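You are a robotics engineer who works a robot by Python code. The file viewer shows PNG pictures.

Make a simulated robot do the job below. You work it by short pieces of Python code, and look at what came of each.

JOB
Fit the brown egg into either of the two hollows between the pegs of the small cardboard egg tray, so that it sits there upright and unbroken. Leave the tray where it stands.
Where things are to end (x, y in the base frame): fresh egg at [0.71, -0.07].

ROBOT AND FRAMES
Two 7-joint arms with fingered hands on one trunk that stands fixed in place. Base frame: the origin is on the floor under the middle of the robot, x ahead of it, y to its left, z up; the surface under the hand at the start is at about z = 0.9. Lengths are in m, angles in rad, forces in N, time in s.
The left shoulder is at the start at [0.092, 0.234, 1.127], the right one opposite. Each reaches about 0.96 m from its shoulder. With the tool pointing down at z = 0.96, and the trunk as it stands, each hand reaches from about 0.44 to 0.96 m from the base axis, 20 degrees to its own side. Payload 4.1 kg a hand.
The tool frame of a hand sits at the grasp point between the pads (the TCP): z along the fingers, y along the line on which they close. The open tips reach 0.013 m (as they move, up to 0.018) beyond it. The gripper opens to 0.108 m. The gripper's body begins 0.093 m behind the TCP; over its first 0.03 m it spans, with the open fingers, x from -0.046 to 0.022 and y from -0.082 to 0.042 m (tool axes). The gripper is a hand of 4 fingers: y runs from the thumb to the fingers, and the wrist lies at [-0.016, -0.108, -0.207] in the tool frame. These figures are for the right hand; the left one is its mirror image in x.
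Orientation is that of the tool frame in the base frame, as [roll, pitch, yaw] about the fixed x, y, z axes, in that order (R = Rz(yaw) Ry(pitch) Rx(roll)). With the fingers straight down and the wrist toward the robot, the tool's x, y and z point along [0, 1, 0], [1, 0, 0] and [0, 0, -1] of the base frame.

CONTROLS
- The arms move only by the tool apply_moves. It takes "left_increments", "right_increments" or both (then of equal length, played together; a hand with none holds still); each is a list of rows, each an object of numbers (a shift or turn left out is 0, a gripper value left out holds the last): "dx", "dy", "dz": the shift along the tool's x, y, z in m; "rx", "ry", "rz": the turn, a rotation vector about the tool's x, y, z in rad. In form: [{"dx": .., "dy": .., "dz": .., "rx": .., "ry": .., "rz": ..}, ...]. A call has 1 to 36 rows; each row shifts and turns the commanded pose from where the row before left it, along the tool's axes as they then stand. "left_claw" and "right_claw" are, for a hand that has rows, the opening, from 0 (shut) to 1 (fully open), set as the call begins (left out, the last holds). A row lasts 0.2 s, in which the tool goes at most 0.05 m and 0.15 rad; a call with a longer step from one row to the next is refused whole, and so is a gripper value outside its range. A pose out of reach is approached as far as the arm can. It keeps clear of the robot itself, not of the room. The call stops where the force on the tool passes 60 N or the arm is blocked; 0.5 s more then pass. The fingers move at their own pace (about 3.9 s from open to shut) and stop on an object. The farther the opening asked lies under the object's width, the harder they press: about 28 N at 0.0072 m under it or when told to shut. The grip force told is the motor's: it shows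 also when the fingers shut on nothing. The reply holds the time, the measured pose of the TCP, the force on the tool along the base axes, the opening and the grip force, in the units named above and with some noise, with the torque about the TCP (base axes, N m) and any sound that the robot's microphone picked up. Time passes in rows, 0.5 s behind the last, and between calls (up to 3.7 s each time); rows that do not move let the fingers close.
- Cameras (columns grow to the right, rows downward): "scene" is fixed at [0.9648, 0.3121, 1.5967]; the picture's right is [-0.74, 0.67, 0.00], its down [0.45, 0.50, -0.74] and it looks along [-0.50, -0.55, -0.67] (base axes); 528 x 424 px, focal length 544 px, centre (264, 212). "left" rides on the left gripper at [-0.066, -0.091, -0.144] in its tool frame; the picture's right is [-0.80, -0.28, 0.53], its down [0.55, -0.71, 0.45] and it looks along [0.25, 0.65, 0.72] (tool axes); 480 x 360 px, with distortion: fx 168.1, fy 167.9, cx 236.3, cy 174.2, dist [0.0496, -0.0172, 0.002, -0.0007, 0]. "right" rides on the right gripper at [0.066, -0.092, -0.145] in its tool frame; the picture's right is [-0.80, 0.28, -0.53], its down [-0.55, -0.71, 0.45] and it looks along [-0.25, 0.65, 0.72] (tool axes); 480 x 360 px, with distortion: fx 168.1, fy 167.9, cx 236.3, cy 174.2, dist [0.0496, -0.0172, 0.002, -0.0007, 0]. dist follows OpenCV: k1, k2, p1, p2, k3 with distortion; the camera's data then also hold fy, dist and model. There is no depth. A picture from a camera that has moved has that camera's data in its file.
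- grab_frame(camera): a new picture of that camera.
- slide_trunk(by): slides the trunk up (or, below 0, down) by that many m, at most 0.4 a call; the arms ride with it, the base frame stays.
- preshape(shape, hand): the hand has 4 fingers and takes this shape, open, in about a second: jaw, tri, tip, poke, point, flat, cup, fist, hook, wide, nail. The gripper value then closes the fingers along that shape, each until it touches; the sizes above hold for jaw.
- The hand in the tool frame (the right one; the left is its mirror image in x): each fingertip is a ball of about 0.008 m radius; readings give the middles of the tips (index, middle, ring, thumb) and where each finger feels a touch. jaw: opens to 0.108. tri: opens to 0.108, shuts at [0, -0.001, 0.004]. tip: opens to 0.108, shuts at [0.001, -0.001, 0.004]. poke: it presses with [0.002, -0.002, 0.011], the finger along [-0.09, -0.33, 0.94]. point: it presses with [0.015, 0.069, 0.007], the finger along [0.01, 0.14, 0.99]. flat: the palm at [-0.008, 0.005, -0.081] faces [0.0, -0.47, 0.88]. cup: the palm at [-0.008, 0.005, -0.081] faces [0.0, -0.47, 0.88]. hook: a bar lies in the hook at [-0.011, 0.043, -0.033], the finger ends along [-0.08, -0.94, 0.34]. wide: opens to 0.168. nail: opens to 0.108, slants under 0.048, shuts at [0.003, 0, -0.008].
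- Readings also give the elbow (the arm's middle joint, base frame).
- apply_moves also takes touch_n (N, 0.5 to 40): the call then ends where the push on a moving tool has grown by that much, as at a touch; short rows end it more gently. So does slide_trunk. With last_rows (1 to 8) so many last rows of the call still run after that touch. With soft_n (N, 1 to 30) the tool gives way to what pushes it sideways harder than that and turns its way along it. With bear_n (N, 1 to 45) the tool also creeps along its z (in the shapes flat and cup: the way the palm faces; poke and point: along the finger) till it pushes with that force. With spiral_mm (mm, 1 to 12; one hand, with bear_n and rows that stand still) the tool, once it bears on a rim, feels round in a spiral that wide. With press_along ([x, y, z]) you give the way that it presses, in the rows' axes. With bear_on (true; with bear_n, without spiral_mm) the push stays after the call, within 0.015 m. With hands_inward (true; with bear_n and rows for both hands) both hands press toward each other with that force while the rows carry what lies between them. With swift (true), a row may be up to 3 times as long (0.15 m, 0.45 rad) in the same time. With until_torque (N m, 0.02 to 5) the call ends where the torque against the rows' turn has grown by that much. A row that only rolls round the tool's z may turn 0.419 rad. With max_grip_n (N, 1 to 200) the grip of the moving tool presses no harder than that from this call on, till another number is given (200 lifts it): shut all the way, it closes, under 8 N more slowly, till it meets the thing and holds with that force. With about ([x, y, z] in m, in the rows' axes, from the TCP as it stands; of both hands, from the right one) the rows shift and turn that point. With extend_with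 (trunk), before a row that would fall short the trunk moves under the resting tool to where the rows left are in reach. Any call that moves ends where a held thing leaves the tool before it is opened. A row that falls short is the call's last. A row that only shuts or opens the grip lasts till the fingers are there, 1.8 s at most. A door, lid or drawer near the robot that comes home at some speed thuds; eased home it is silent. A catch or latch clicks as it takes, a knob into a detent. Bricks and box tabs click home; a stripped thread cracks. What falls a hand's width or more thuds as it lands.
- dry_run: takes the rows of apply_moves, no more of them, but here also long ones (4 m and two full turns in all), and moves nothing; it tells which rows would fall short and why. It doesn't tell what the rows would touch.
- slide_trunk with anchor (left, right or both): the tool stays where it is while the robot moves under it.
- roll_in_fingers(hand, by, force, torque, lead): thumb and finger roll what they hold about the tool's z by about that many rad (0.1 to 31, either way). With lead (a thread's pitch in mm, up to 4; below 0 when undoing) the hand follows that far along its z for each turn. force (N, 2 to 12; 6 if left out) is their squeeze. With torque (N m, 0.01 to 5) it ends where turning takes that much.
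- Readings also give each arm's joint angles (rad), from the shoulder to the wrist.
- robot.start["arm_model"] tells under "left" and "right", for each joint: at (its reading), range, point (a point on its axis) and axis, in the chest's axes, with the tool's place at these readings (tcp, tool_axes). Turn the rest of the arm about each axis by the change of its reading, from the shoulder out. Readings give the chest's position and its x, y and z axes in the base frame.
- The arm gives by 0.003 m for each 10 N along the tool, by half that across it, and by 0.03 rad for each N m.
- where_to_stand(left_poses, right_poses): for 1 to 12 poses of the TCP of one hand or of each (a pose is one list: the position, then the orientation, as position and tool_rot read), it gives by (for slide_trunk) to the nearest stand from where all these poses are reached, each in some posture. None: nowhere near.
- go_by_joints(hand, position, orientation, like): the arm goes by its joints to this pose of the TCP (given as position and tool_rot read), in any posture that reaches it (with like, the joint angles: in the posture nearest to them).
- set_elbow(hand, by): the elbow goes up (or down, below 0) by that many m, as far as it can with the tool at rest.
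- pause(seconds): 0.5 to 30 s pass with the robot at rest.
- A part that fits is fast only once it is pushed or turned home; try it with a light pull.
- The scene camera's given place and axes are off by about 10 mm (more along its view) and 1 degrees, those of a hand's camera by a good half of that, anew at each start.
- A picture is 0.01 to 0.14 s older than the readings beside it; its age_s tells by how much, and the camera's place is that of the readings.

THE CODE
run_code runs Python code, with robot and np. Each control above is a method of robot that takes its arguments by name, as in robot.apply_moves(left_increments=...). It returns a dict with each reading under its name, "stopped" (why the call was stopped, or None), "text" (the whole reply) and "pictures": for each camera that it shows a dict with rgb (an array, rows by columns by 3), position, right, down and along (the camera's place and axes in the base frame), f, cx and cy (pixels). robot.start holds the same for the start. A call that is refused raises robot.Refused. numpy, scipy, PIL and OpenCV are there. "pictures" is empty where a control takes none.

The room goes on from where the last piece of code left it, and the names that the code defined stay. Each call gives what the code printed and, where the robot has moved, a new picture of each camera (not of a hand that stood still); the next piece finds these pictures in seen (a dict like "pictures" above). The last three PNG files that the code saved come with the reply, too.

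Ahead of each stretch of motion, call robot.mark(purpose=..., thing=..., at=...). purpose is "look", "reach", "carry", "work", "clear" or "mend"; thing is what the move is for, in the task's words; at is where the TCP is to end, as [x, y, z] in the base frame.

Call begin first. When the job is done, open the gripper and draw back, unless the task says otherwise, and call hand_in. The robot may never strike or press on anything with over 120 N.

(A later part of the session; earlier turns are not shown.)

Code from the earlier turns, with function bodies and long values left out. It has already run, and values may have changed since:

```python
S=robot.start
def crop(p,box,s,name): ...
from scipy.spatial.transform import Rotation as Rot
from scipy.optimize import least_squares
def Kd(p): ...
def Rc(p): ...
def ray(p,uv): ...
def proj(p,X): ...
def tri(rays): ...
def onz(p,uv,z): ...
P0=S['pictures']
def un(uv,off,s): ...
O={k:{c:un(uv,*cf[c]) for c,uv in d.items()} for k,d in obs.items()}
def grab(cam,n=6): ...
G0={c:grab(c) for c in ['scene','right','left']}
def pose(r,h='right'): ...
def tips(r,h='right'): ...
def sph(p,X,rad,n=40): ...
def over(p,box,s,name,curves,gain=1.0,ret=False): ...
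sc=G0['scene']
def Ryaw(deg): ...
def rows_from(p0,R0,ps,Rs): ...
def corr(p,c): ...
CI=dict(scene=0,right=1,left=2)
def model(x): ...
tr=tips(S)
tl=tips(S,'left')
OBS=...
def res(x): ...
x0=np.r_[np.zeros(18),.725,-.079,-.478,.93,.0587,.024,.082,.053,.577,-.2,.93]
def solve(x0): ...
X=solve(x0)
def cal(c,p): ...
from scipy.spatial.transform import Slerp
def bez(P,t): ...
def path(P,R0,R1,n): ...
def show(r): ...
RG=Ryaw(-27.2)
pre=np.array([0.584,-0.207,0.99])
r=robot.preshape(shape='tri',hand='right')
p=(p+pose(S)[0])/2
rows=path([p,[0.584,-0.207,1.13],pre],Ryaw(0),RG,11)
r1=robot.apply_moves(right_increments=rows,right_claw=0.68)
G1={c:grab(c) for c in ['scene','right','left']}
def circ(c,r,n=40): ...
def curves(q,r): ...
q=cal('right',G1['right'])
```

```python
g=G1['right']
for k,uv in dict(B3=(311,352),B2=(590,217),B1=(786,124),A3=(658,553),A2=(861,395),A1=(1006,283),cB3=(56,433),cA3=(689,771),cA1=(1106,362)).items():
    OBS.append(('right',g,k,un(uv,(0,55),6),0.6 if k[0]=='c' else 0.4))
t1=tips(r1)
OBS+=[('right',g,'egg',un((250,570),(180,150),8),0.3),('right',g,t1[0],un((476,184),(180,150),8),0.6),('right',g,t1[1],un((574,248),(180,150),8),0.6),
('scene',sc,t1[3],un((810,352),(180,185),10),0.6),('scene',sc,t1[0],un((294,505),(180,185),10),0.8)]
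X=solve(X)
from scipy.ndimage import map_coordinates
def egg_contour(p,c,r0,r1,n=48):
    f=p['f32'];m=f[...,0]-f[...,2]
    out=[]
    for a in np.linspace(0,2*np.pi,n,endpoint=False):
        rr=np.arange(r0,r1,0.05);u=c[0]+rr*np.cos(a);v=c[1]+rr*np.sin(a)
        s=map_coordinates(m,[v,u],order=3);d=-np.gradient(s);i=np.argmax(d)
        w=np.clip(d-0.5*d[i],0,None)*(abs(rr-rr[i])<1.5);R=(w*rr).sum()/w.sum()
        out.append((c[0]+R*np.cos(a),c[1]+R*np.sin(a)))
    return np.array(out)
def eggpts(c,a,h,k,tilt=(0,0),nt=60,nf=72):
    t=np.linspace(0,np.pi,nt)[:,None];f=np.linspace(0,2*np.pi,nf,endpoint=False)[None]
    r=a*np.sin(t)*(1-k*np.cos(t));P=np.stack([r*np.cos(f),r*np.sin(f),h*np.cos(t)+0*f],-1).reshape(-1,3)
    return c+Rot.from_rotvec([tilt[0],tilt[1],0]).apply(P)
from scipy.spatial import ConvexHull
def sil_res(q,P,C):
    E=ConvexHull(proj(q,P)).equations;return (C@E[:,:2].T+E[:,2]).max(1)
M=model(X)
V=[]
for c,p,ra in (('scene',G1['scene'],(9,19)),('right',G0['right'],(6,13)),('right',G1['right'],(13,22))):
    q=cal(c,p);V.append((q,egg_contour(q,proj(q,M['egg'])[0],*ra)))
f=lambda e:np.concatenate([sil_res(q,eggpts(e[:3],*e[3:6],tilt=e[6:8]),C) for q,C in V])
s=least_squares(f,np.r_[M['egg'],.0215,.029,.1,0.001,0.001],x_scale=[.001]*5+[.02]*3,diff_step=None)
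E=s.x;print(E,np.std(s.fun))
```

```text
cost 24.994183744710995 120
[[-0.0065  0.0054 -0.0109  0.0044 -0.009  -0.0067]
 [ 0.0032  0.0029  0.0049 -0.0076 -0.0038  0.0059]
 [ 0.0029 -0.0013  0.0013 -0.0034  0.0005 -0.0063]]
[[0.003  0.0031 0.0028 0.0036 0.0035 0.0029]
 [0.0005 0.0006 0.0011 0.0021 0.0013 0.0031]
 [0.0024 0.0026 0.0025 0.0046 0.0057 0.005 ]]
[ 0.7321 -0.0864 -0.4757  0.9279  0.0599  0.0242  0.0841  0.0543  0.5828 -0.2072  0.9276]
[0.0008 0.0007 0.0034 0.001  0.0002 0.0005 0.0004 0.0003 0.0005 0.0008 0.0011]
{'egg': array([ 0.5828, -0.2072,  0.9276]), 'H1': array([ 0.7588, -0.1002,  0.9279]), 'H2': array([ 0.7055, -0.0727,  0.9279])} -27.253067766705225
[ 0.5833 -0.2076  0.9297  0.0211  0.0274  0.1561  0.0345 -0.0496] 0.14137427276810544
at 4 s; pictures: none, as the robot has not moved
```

```python
f0=lambda e:np.concatenate([sil_res(q,eggpts(e[:3],*e[3:6]),C) for q,C in V])
s=least_squares(f0,E[:6],x_scale=[.001]*5+[.02]);E0=s.x;print(E0,np.std(s.fun))
p,R=pose(r1)
gp=np.array([0.5833,-0.2069,0.938])
robot.mark(purpose='reach',thing='brown egg',at=gp.tolist())
r2=robot.apply_moves(right_increments=path([p,gp],RG,RG,6),right_claw=0.54,max_grip_n=4);show(r2)
G2={c:grab(c) for c in ['scene','right']}
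q=cal('scene',G2['scene']);over(q,(190,205,280,285),11,'a.png',curves(q,r2),1.5)
q=cal('right',G2['right']);over(q,(195,160,290,270),9,'b.png',curves(q,r2),1.4)
```

```text
[ 0.5833 -0.2075  0.9301  0.021   0.0279  0.1764] 0.1687458159941796
time: 5.6
right_position: [0.5837, -0.2046, 0.9369]
right_tool_rot: [3.141, 0.004, 1.098]
right_ft_force: [0.0, -0.1, 1.2]
right_torque: [0.02, 0.03, 0.03]
right_opening: 0.0577
right_gripper_force: 0.1
right_shape: tri
right_fingertips: [[0.0086, 0.0375, 0.0034], [-0.0106, 0.0363, 0.0043], [-0.0266, -0.0074, -0.0604], [-0.0043, -0.0378, 0.0023]]
right_joint angles: [1.318, 1.073, -1.026, 2.016, -2.128, 1.744, -1.552]
right_elbow: [0.3796, -0.4891, 1.1441]
right joints allow a turn about the tool's z of: [5.061, -1.047]
trunk travel left (down, up): [-0.615, 0.325] 
stopped None
at 6 s; pictures: scene, right, a.png, b.png
```

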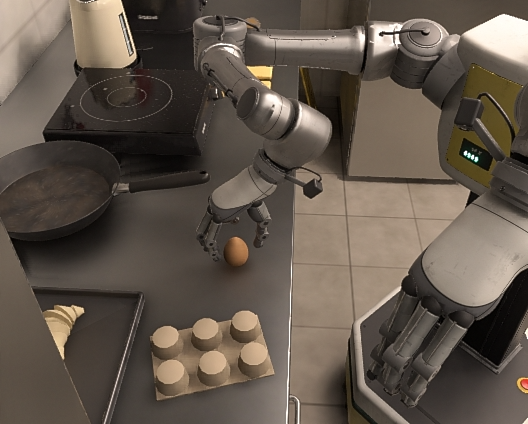

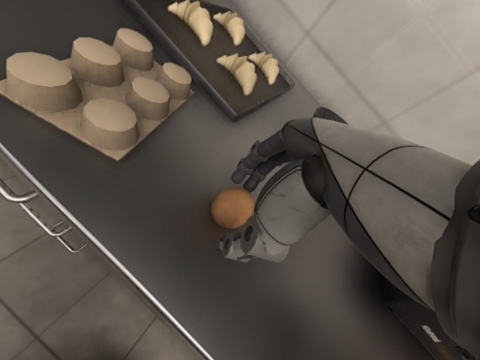

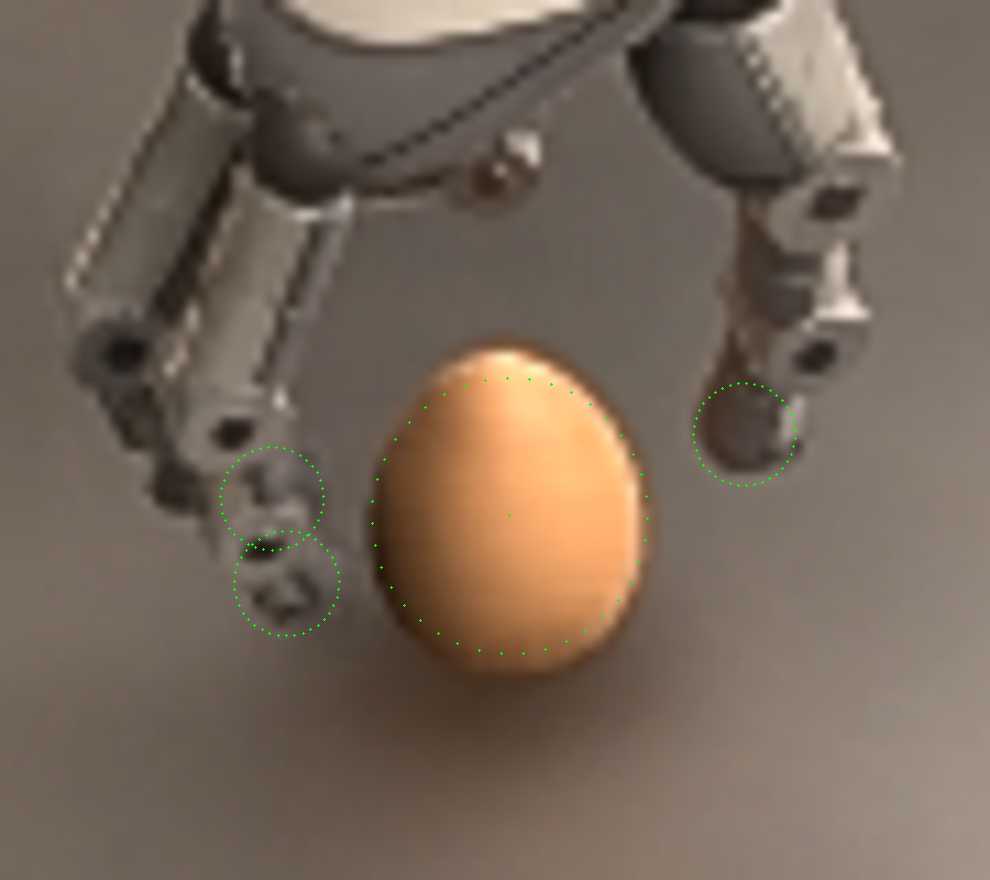

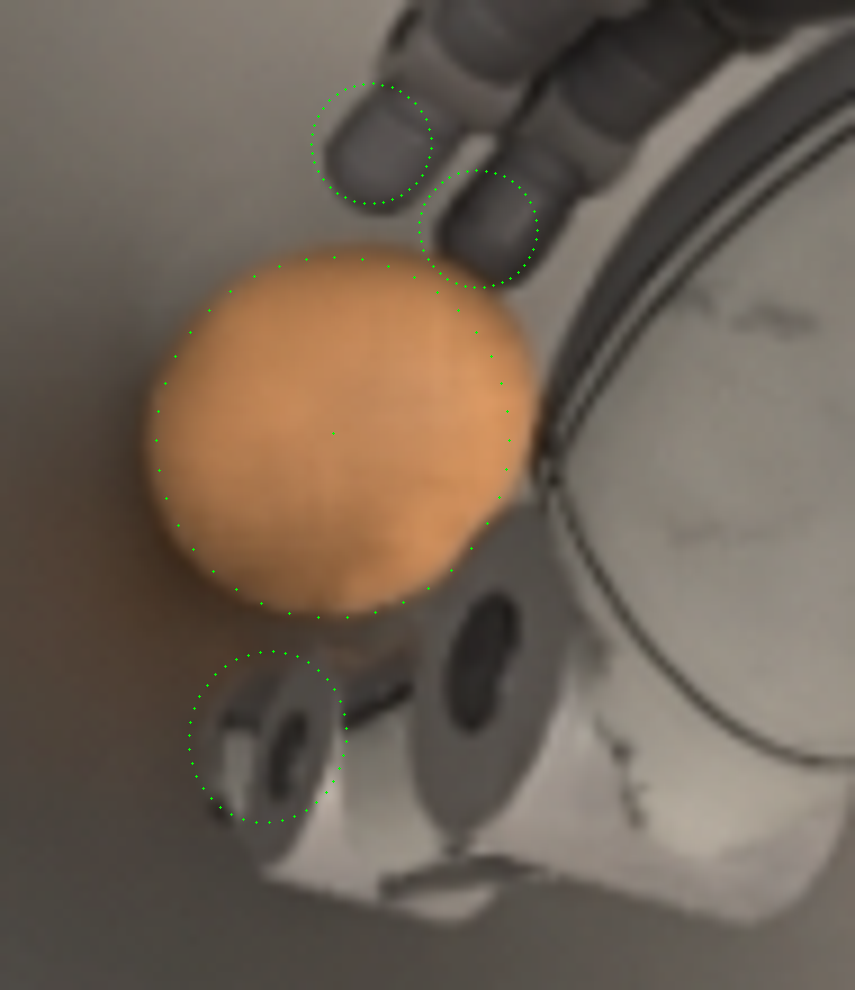

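```python
def camtool(r,p):
    P,R=pose(r);return R.T@(p['position']-P),R.T@Rc(p)
for r,p in ((S,P0['right']),(r1,G1['right']),(r2,G2['right'])): print(camtool(r,p)[0], r['pictures'].keys())
for r in (r1,r2):
    if 'right' in r['pictures']: print(camtool(r,r['pictures']['right'])[0])
ct,cR=camtool(S,P0['right'])
def tcp_from(p):
    R=Rc(p)@cR.T;return p['position']-R@ct,R
for p in (G1['right'],G2['right'],seen['right']):
    a,b=tcp_from(p);print(a,Rot.from_matrix(b).as_euler('xyz'))
q=cal('right',G2['right']);over(q,(0,20,200,165),6,'c.png',curves(q,r2),1.2)
def hull(q,P): return P[ConvexHull(proj(q,P)).vertices]
over(q,(195,160,290,270),9,'b.png',[hull(q,eggpts(E0[:3],*E0[3:6]))],1.4)
```

```text
[ 0.0667 -0.0906 -0.1446] dict_keys(['scene', 'right', 'left'])
[ 0.0669 -0.0921 -0.1453] dict_keys([])
[ 0.0646 -0.0931 -0.147 ] dict_keys([])
[ 0.582  -0.2064  0.9916] [-3.1405  0.0049  1.0979]
[ 0.5804 -0.2054  0.9394] [3.1413 0.0055 1.0985]
[ 0.5804 -0.2054  0.9394] [3.1413 0.0055 1.0985]
at 6 s; pictures: c.png, b.png
```

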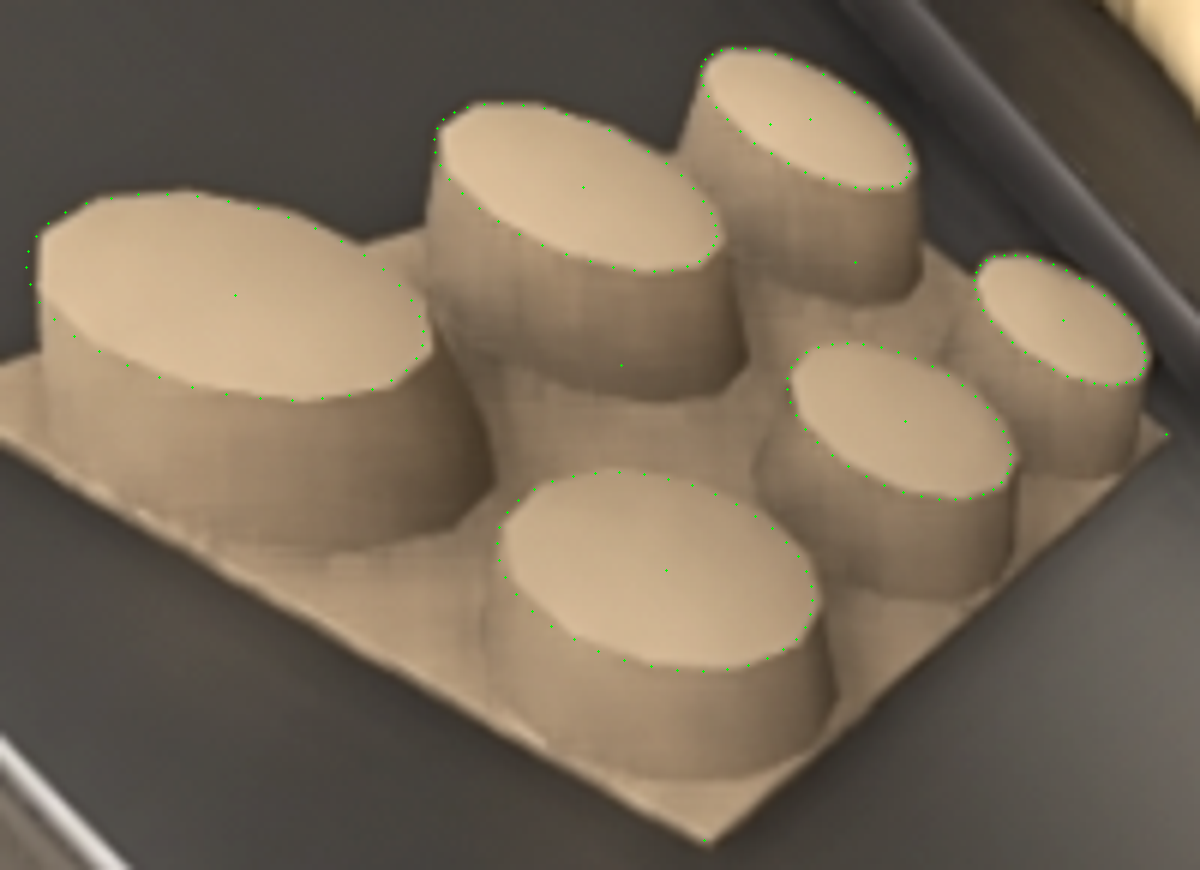

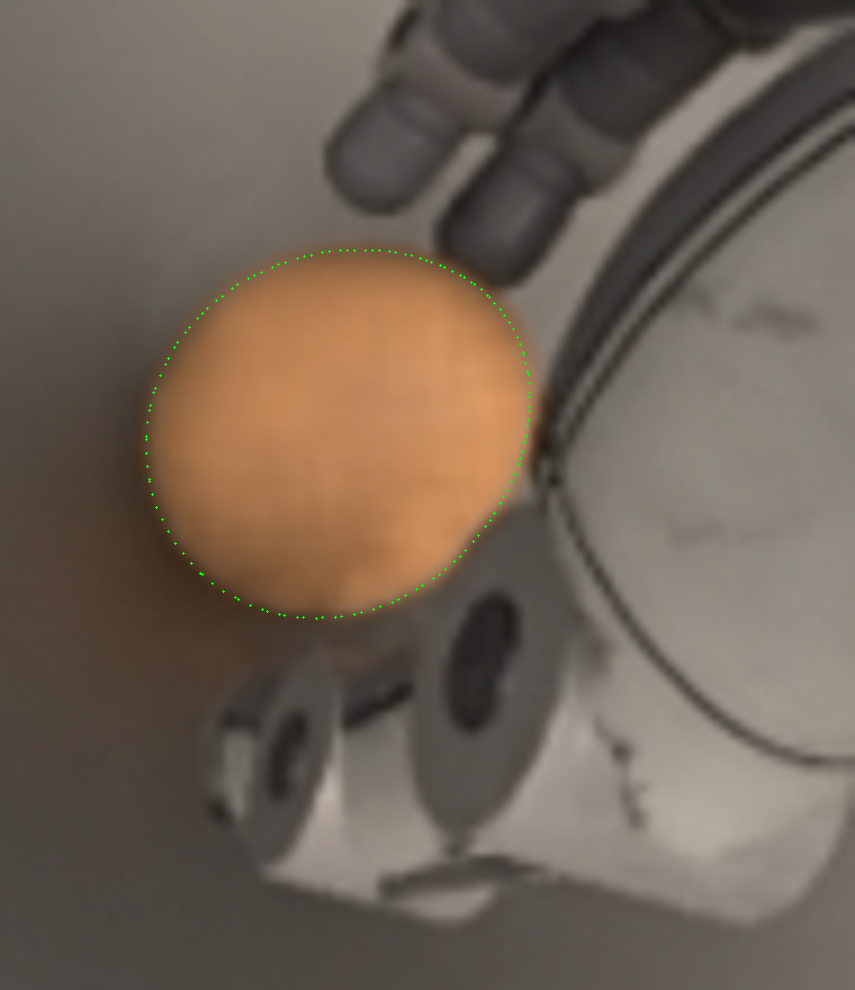

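```python
robot.mark(purpose='reach',thing='brown egg',at=gp.tolist())
r3=robot.apply_moves(right_increments=[dict(dx=-0.0005,dy=0.0015),dict(dx=0),dict(dx=0),dict(dx=0),dict(dx=0)],right_claw=0.0,max_grip_n=4);show(r3)
G3={c:grab(c) for c in ['scene','right']}
q=cal('scene',G3['scene']);over(q,(190,205,280,285),11,'a.png',[hull(q,eggpts(E0[:3],*E0[3:6]))],1.3)
q=cal('right',G3['right']);over(q,(195,160,290,270),9,'b.png',[hull(q,eggpts(E0[:3],*E0[3:6]))],1.4)
```

```text
time: 7.1
right_position: [0.5833, -0.2055, 0.9375]
right_tool_rot: [3.141, 0.003, 1.098]
right_ft_force: [0.2, -0.2, -0.4]
right_mean force: [-0.02, -0.19, 0.25]
right_torque: [-0.01, 0.04, 0.0]
right_opening: 0.0339
right_gripper_force: 3.6
right_shape: tri
right_fingertips: [[0.0103, 0.023, 0.004], [-0.0097, 0.0222, 0.0035], [-0.0275, -0.0073, -0.0617], [-0.0016, -0.0274, 0.0031]]
right_touch: [[0.007, 0.018, 0.0054], [-0.0083, 0.0183, 0.0059], -, [-0.0017, -0.0197, 0.0041]]
right_joint angles: [1.316, 1.075, -1.028, 2.012, -2.128, 1.74, -1.553]
right_elbow: [0.3762, -0.4898, 1.145]
right joints allow a turn about the tool's z of: [5.061, -1.047]
trunk travel left (down, up): [-0.615, 0.325] 
stopped None
at 7 s; pictures: scene, right, a.png, b.png
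```

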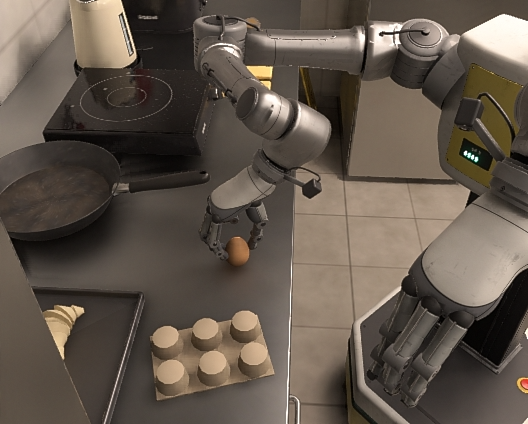

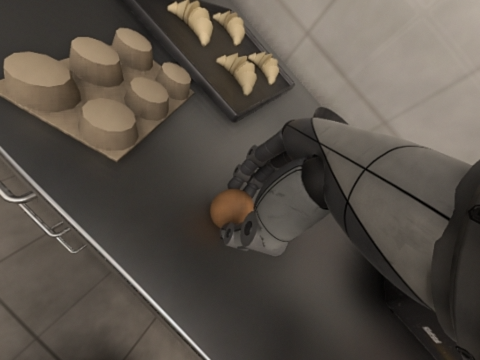

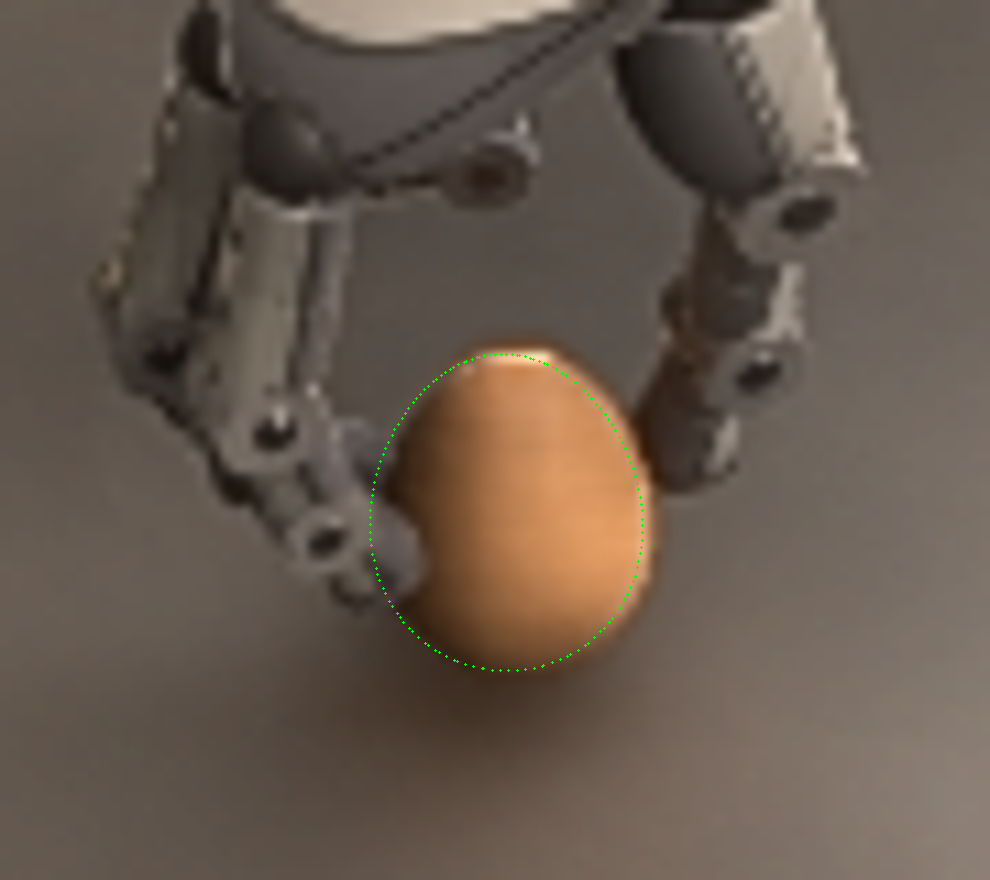

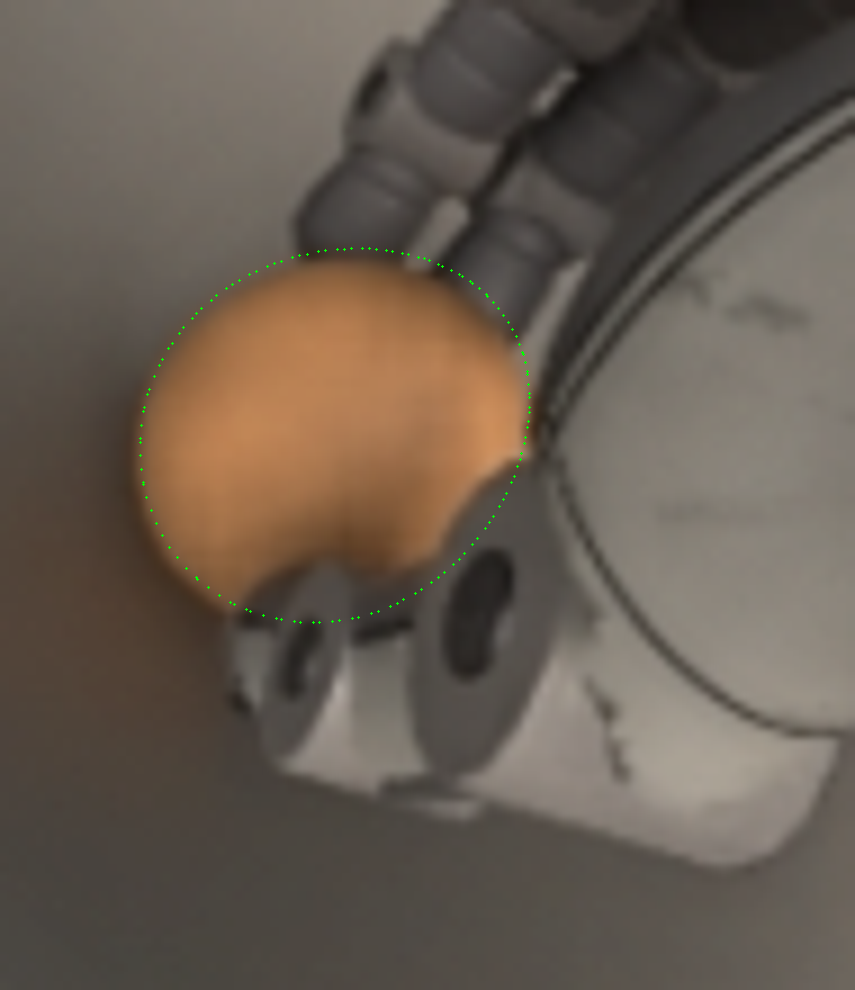

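```python
M=model(X)
robot.mark(purpose='carry',thing='brown egg',at=[0.7055,-0.0727,0.941])
r4=robot.apply_moves(right_increments=[dict(dz=-0.002),dict(dz=-0.005),dict(dz=-0.006)]);show(r4)
G4={c:grab(c) for c in ['scene','right']}
c4=E0[:3]+[0,0,0.013]
q=cal('scene',G4['scene']);over(q,(190,205,280,285),11,'a.png',[hull(q,eggpts(c4,*E0[3:6]))],1.3)
q=cal('right',G4['right']);over(q,(195,160,290,270),9,'b.png',[hull(q,eggpts(c4,*E0[3:6]))],1.4)
```

```text
time: 8.1
right_position: [0.583, -0.2066, 0.9488]
right_tool_rot: [3.141, 0.003, 1.098]
right_ft_force: [-0.5, 0.2, -0.8]
right_torque: [-0.01, 0.0, -0.04]
right_opening: 0.0319
right_gripper_force: 3.7
right_shape: tri
right_fingertips: [[0.0091, 0.0235, 0.0043], [-0.0099, 0.023, 0.0051], [-0.0271, -0.0066, -0.0666], [-0.0016, -0.0274, 0.0031]]
right_touch: [[0.007, 0.018, 0.0059], [-0.0075, 0.0169, 0.0058], -, [-0.0017, -0.0198, 0.0045]]
right_joint angles: [1.333, 1.082, -1.016, 2.011, -2.107, 1.752, -1.562]
right_elbow: [0.376, -0.4896, 1.1487]
right joints allow a turn about the tool's z of: [5.061, -1.047]
trunk travel left (down, up): [-0.615, 0.325] 
stopped None
at 8 s; pictures: scene, right, a.png, b.png
```

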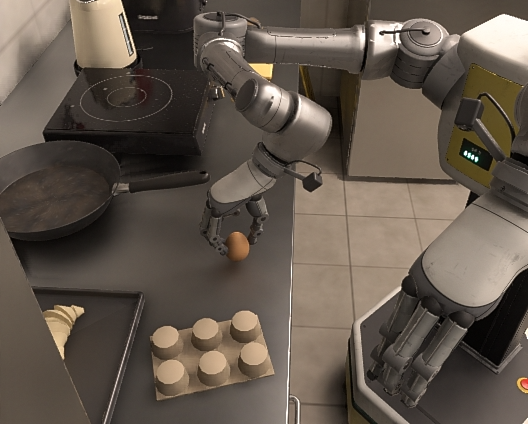

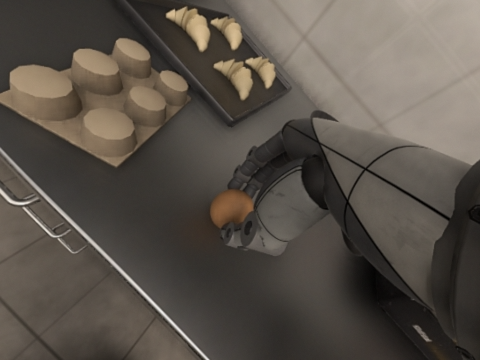

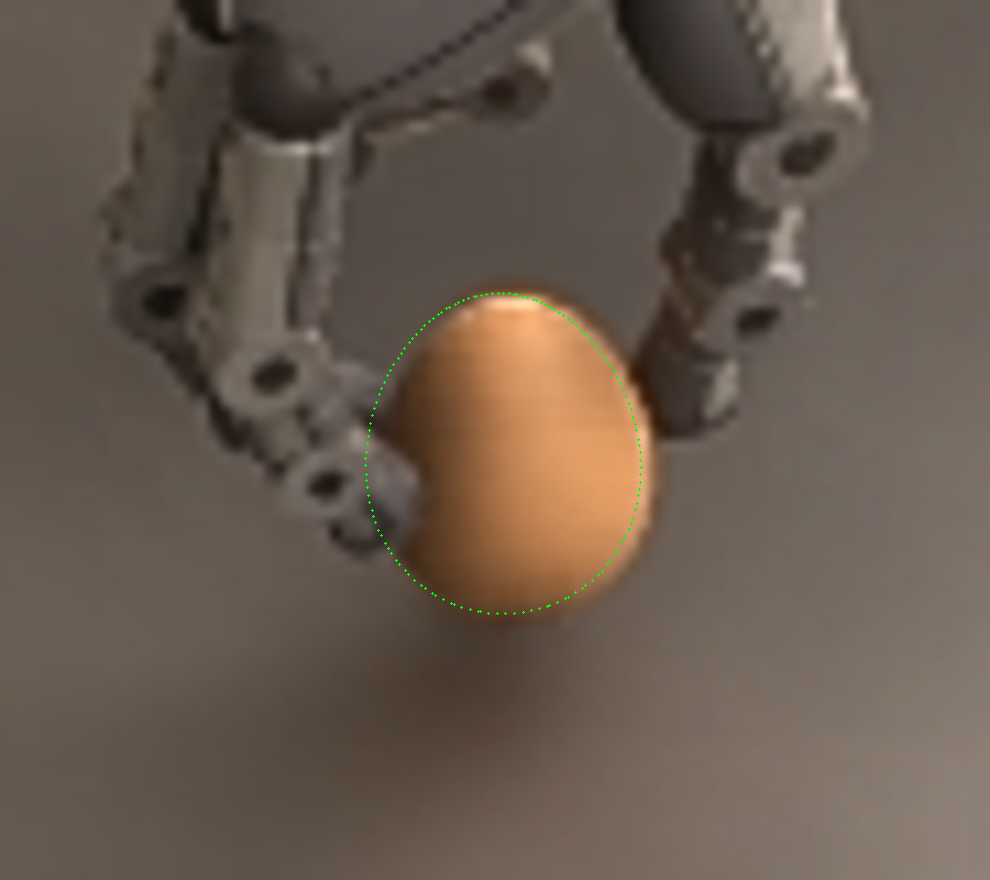

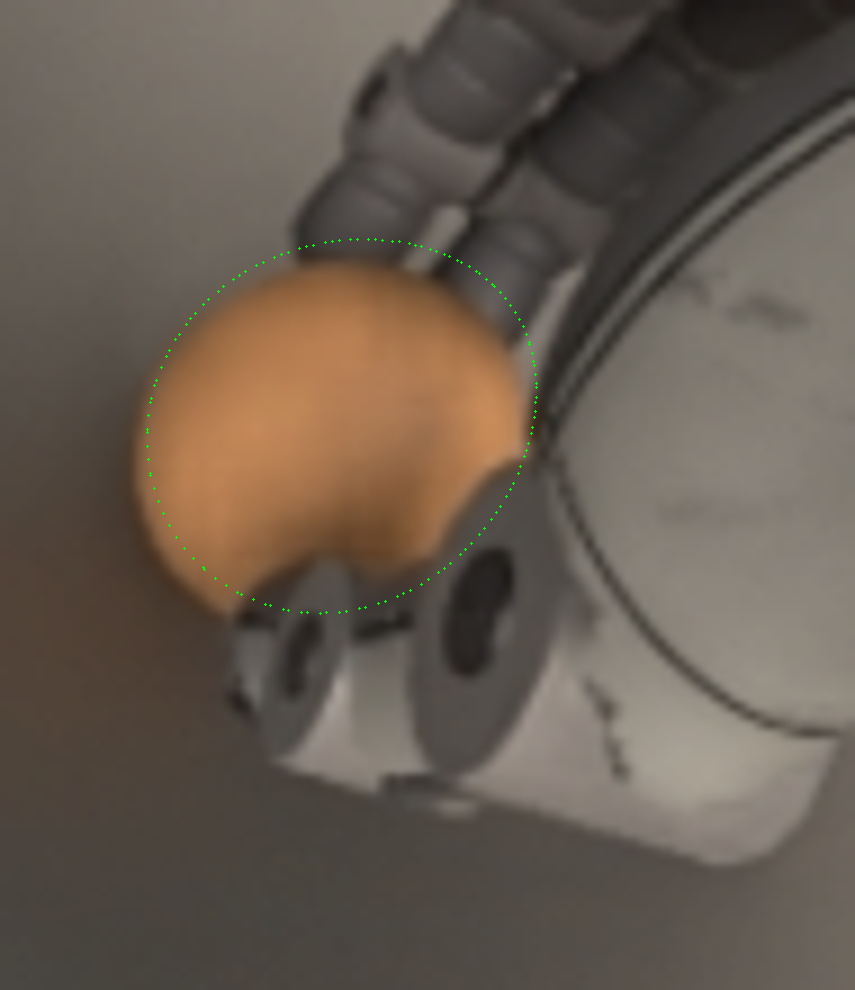

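```python
p=np.array([0.583,-0.206,0.950]);t=p+[0.124,0.1339,0.024]
robot.mark(purpose='carry',thing='brown egg',at=[0.707,-0.072,0.941])
rows=path([p,p+[0.003,0.003,0.055],t+[-0.01,-0.01,0.04],t],RG,RG,13)
r5=robot.apply_moves(right_increments=rows);show(r5)
G5={c:grab(c) for c in ['scene','right','left']}
c5=np.r_[M['H2'][:2],c4[2]+0.024]
def cv(q,c): return [hull(q,eggpts(c,*E0[3:6]))]+[circ(M[k],.0187) for k in M if k[0] in 'AB']
q=cal('scene',G5['scene']);over(q,(170,280,290,400),8,'a.png',cv(q,c5),1.2)
q=cal('right',G5['right']);over(q,(150,150,290,290),7,'b.png',cv(q,c5),1.3)
q=cal('left',G5['left']);over(q,(365,100,480,215),8,'c.png',cv(q,c5),1.1)
```

```text
time: 9.0
right_position: [0.5912, -0.198, 0.97]
right_tool_rot: [-3.14, 0.004, 1.098]
right_ft_force: [-0.5, -0.2, 0.3]
right_torque: [0.01, -0.02, 0.0]
right_opening: 0.0225
right_gripper_force: 0.1
right_shape: tri
right_fingertips: [[0.009, 0.0184, 0.0039], [-0.0098, 0.0172, 0.0048], [-0.0275, -0.008, -0.0599], [-0.0013, -0.0203, 0.0031]]
right_joint angles: [1.375, 1.065, -1.005, 1.97, -2.08, 1.775, -1.587]
right_elbow: [0.3828, -0.4806, 1.1574]
right joints allow a turn about the tool's z of: [5.061, -1.047]
trunk travel left (down, up): [-0.615, 0.325]
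stopped in row 3 (right hand): the held thing left the tool; the commanded pose is now the measured one 
stopped stopped in row 3 (right hand): the held thing left the tool; the commanded pose is now the measured one
at 10 s; pictures: scene, right, a.png, b.png, c.png
```

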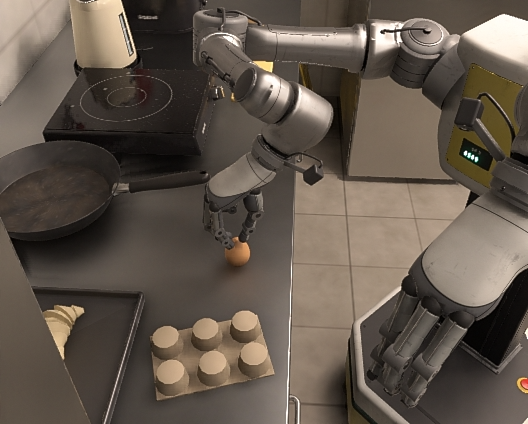

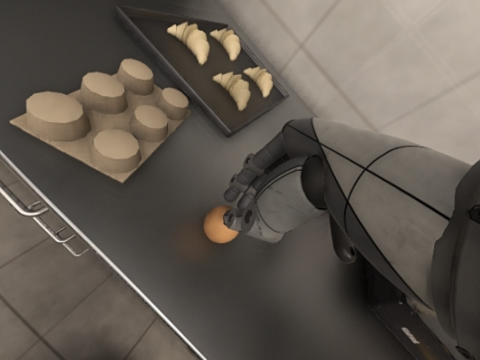

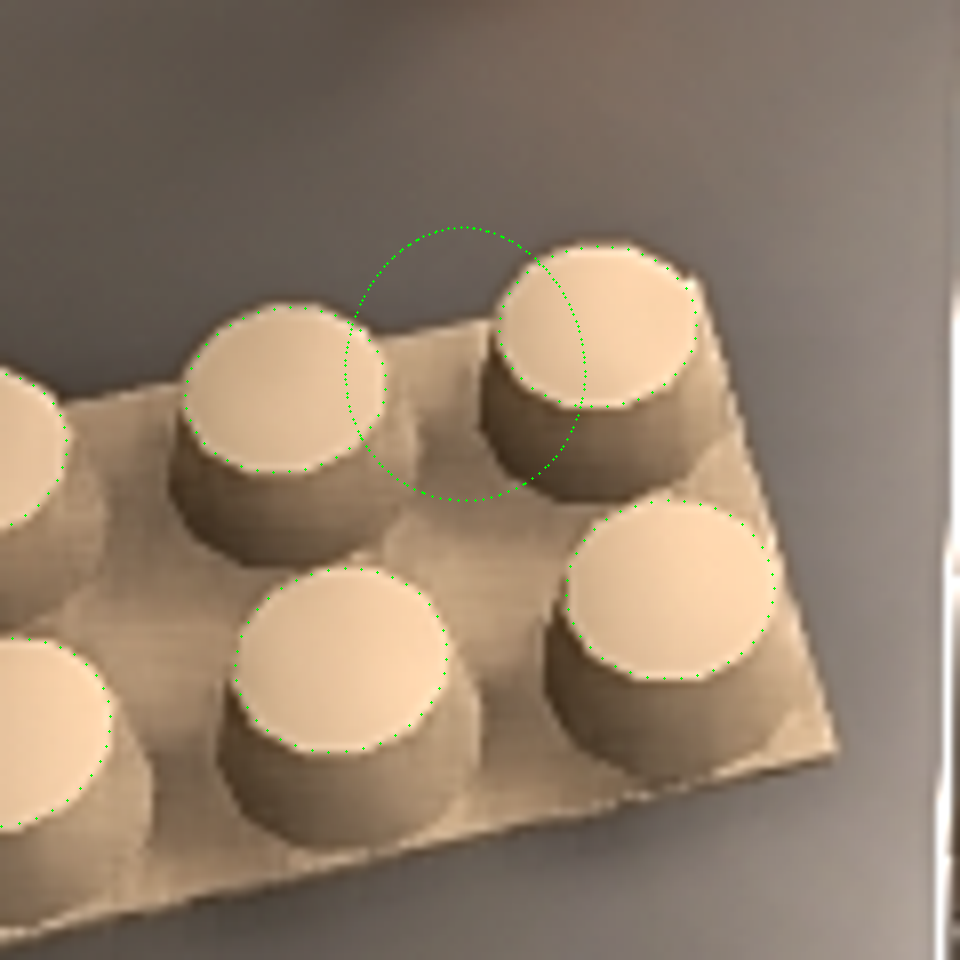

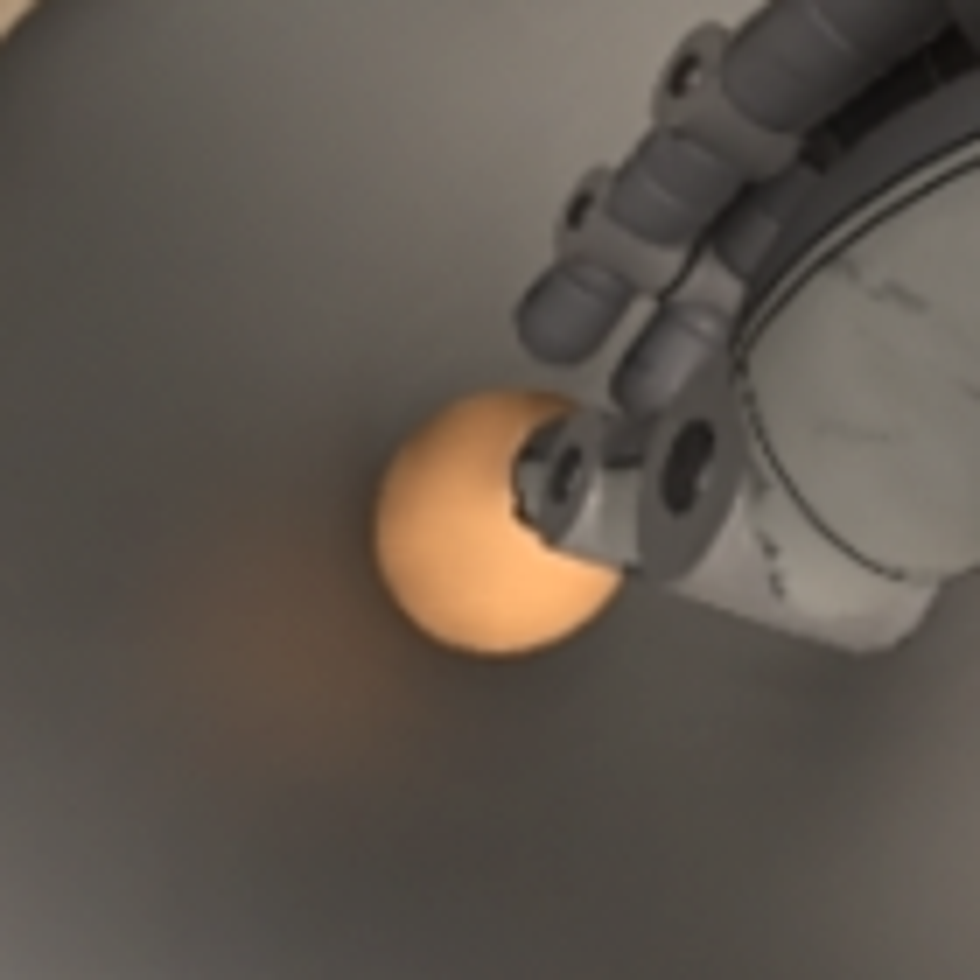

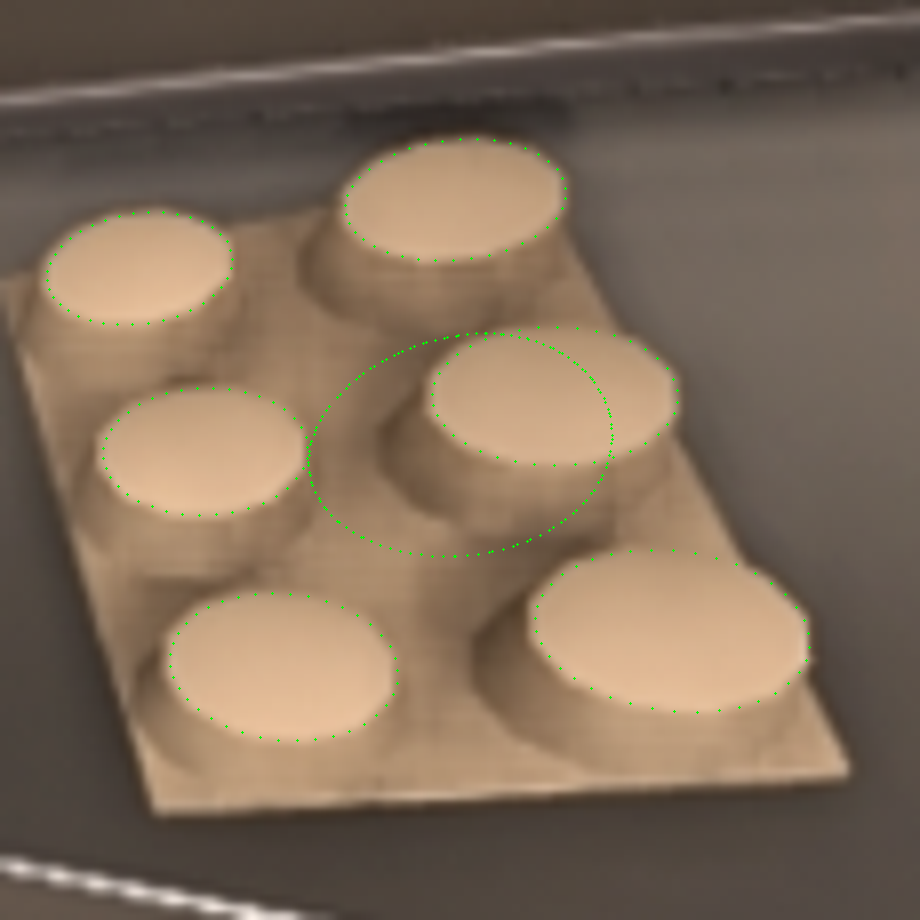

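```python
print(r5['text'])
G6={c:grab(c) for c in ['scene','right']}
print(np.abs(G6['scene']['f32']-G5['scene']['f32'])[235:270,220:255].mean(),np.abs(G6['right']['f32']-G5['right']['f32'])[200:250,200:245].mean())
q=cal('scene',G6['scene']);over(q,(190,205,280,285),11,'a.png',[hull(q,eggpts(E0[:3],*E0[3:6]))],1.2)
q=cal('right',G6['right']);over(q,(180,175,270,265),10,'b.png',[hull(q,eggpts(E0[:3],*E0[3:6]))],1.3)
```

```text
time: 9.0
left_position: [0.6695, 0.1908, 1.1811]
left_tool_rot: [-3.141, -0.002, 1.571]
left_ft_force: [0.2, -0.4, -0.1]
left_torque: [-0.03, -0.01, 0.0]
left_opening: 0.1073
left_gripper_force: 0.0
left_shape: jaw
left_fingertips: [[-0.0099, 0.0608, 0.0039], [0.0098, 0.0619, 0.0033], [0.0285, 0.0619, 0.0003], [0.0072, -0.0605, 0.0026]]
left_joint angles: [1.443, 0.904, -0.628, 1.848, 1.173, -1.892, 1.038]
left_elbow: [0.4164, 0.43, 1.173]
right_position: [0.5912, -0.198, 0.97]
right_tool_rot: [-3.14, 0.004, 1.098]
right_ft_force: [-0.5, -0.2, 0.3]
right_torque: [0.01, -0.02, 0.0]
right_opening: 0.0225
right_gripper_force: 0.1
right_shape: tri
right_fingertips: [[0.009, 0.0184, 0.0039], [-0.0098, 0.0172, 0.0048], [-0.0275, -0.008, -0.0599], [-0.0013, -0.0203, 0.0031]]
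right_joint angles: [1.375, 1.065, -1.005, 1.97, -2.08, 1.775, -1.587]
right_elbow: [0.3828, -0.4806, 1.1574]
right joints allow a turn about the tool's z of: [5.061, -1.047]
trunk travel left (down, up): [-0.615, 0.325]
chest position: [0.0046, 0.0001, 1.1087]
chest axes: [[1.0, 0.0, -0.0047], [0.0, 1.0, -0.0002], [0.0047, 0.0002, 1.0]]
stopped in row 3 (right hand): the held thing left the tool; the commanded pose is now the measured one
1.226984126984127 0.6957777777777778
at 10 s; pictures: a.png, b.png
```

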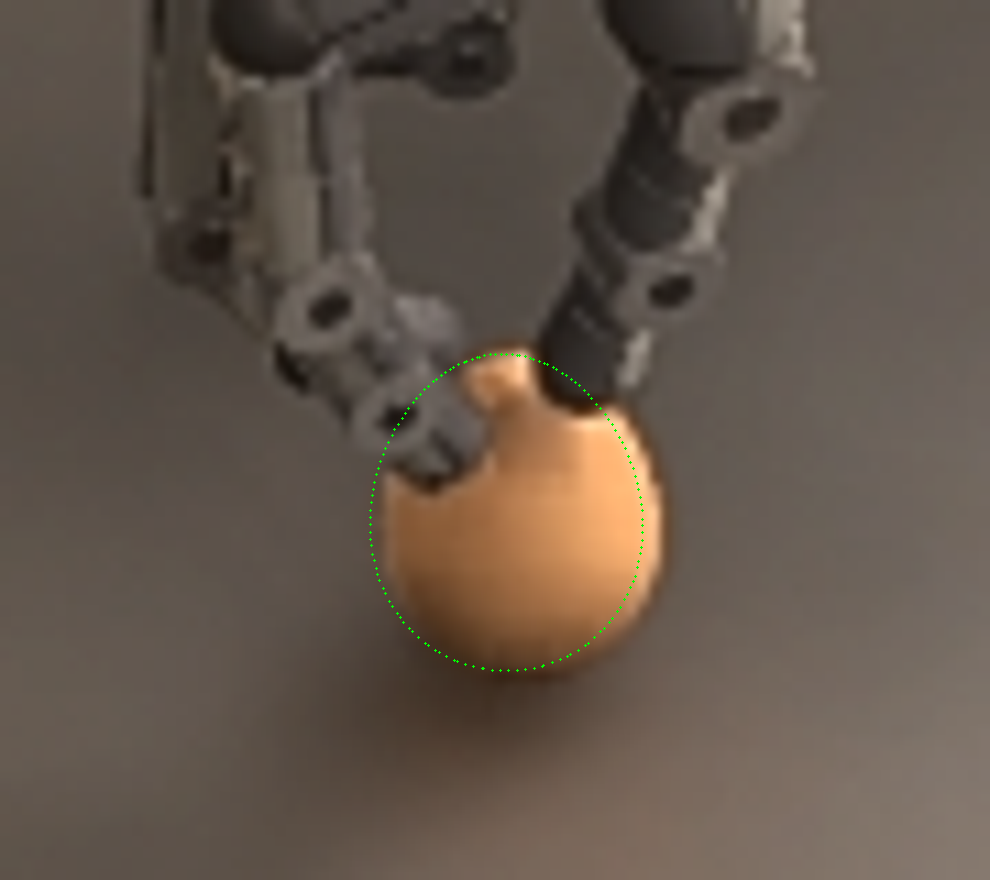

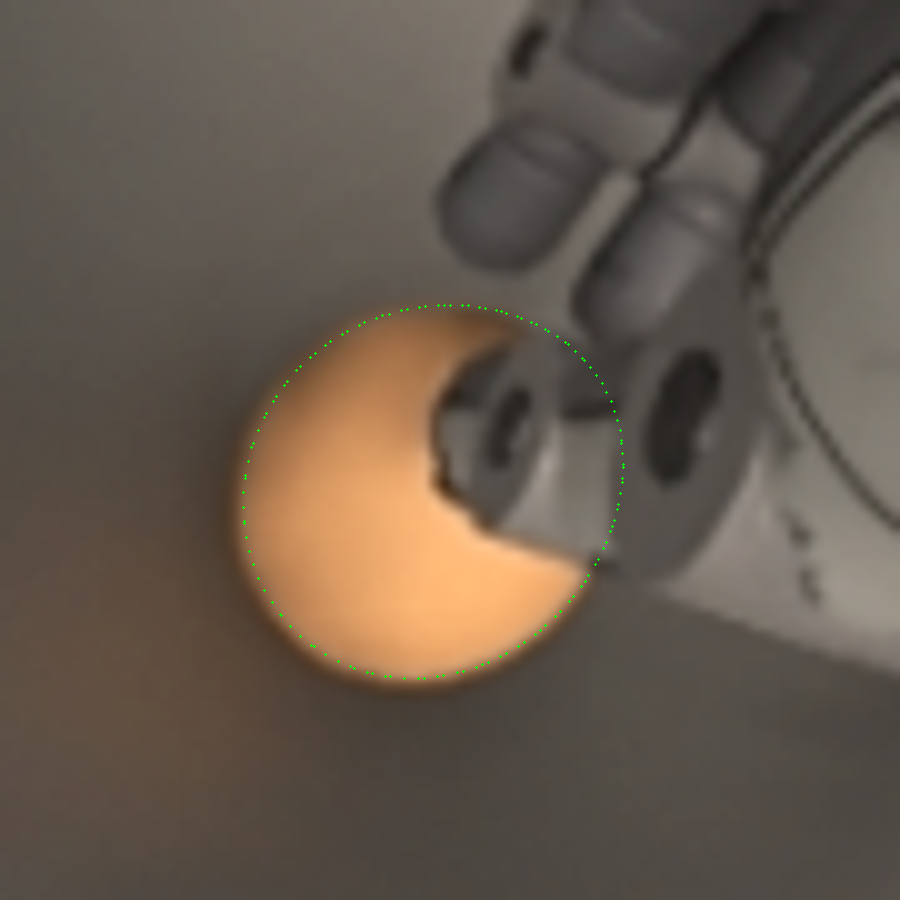

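```python
def part(C,keep):
    a=np.linspace(0,360,len(C),endpoint=False);m=np.zeros(len(C),bool)
    for lo,hi in keep: m|=((a-lo)%360)<=((hi-lo)%360)
    return C[m]
qs=cal('scene',G6['scene']);qr=cal('right',G6['right'])
V6=[(qs,part(egg_contour(qs,(237,252),9,19),[(325,190)])),(qr,part(egg_contour(qr,(222.5,224),14,24),[(45,280)]))]
s=least_squares(lambda e:np.concatenate([sil_res(q,eggpts(np.r_[e,E0[2]],*E0[3:6]),C) for q,C in V6]),E0[:2],x_scale=.001);e6=s.x;print(e6,np.std(s.fun))
s=least_squares(lambda e:np.concatenate([sil_res(q,eggpts(np.r_[e,E0[2]],*E0[3:6]),C) for q,C in V6[:1]]),E0[:2],x_scale=.001);print('scene only',s.x,np.std(s.fun))
s=least_squares(lambda e:sil_res(V[0][0],eggpts(np.r_[e,E0[2]],*E0[3:6]),part(V[0][1],[(325,190)])),E0[:2],x_scale=.001);print('scene only, before',s.x,np.std(s.fun))
s=least_squares(lambda e:np.concatenate([sil_res(q,eggpts(np.r_[e,E0[2]],*E0[3:6]),C) for q,C in V6[1:]]),E0[:2],x_scale=.001);print('right only',s.x,np.std(s.fun))
ct=np.array([0.066,-0.092,-0.145])
for G,r in ((G1,r1),(G2,r2),(G3,r3),(G4,r4),(G6,r5)): print(tcp_from(G['right'])[0],r['right_position'])
P=eggpts(E0[:3],*E0[3:6],nt=400,nf=1);print('widest z',P[np.argmax(P[:,0])],P[:,2].min(),P[:,2].max())
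crop(G0['scene'],(235,345,285,390),18,'a.png')
```

```text
[ 0.5824 -0.2064] 0.5204062299981621
scene only [ 0.5815 -0.2056] 0.16728728417147315
scene only, before [ 0.5835 -0.2072] 0.1034427261967174
right only [ 0.5829 -0.2071] 0.11459737482341992
[ 0.5836 -0.2064  0.9911] [0.5836, -0.2071, 0.9909]
[ 0.582  -0.2055  0.939 ] [0.5837, -0.2046, 0.9369]
[ 0.5829 -0.2072  0.937 ] [0.5833, -0.2055, 0.9375]
[ 0.5819 -0.2067  0.9492] [0.583, -0.2066, 0.9488]
[ 0.5917 -0.2007  0.9702] [0.5912, -0.198, 0.97]
widest z [ 0.6046 -0.2075  0.9254] 0.902234887035836 0.9580371436664697
at 10 s; pictures: a.png
```

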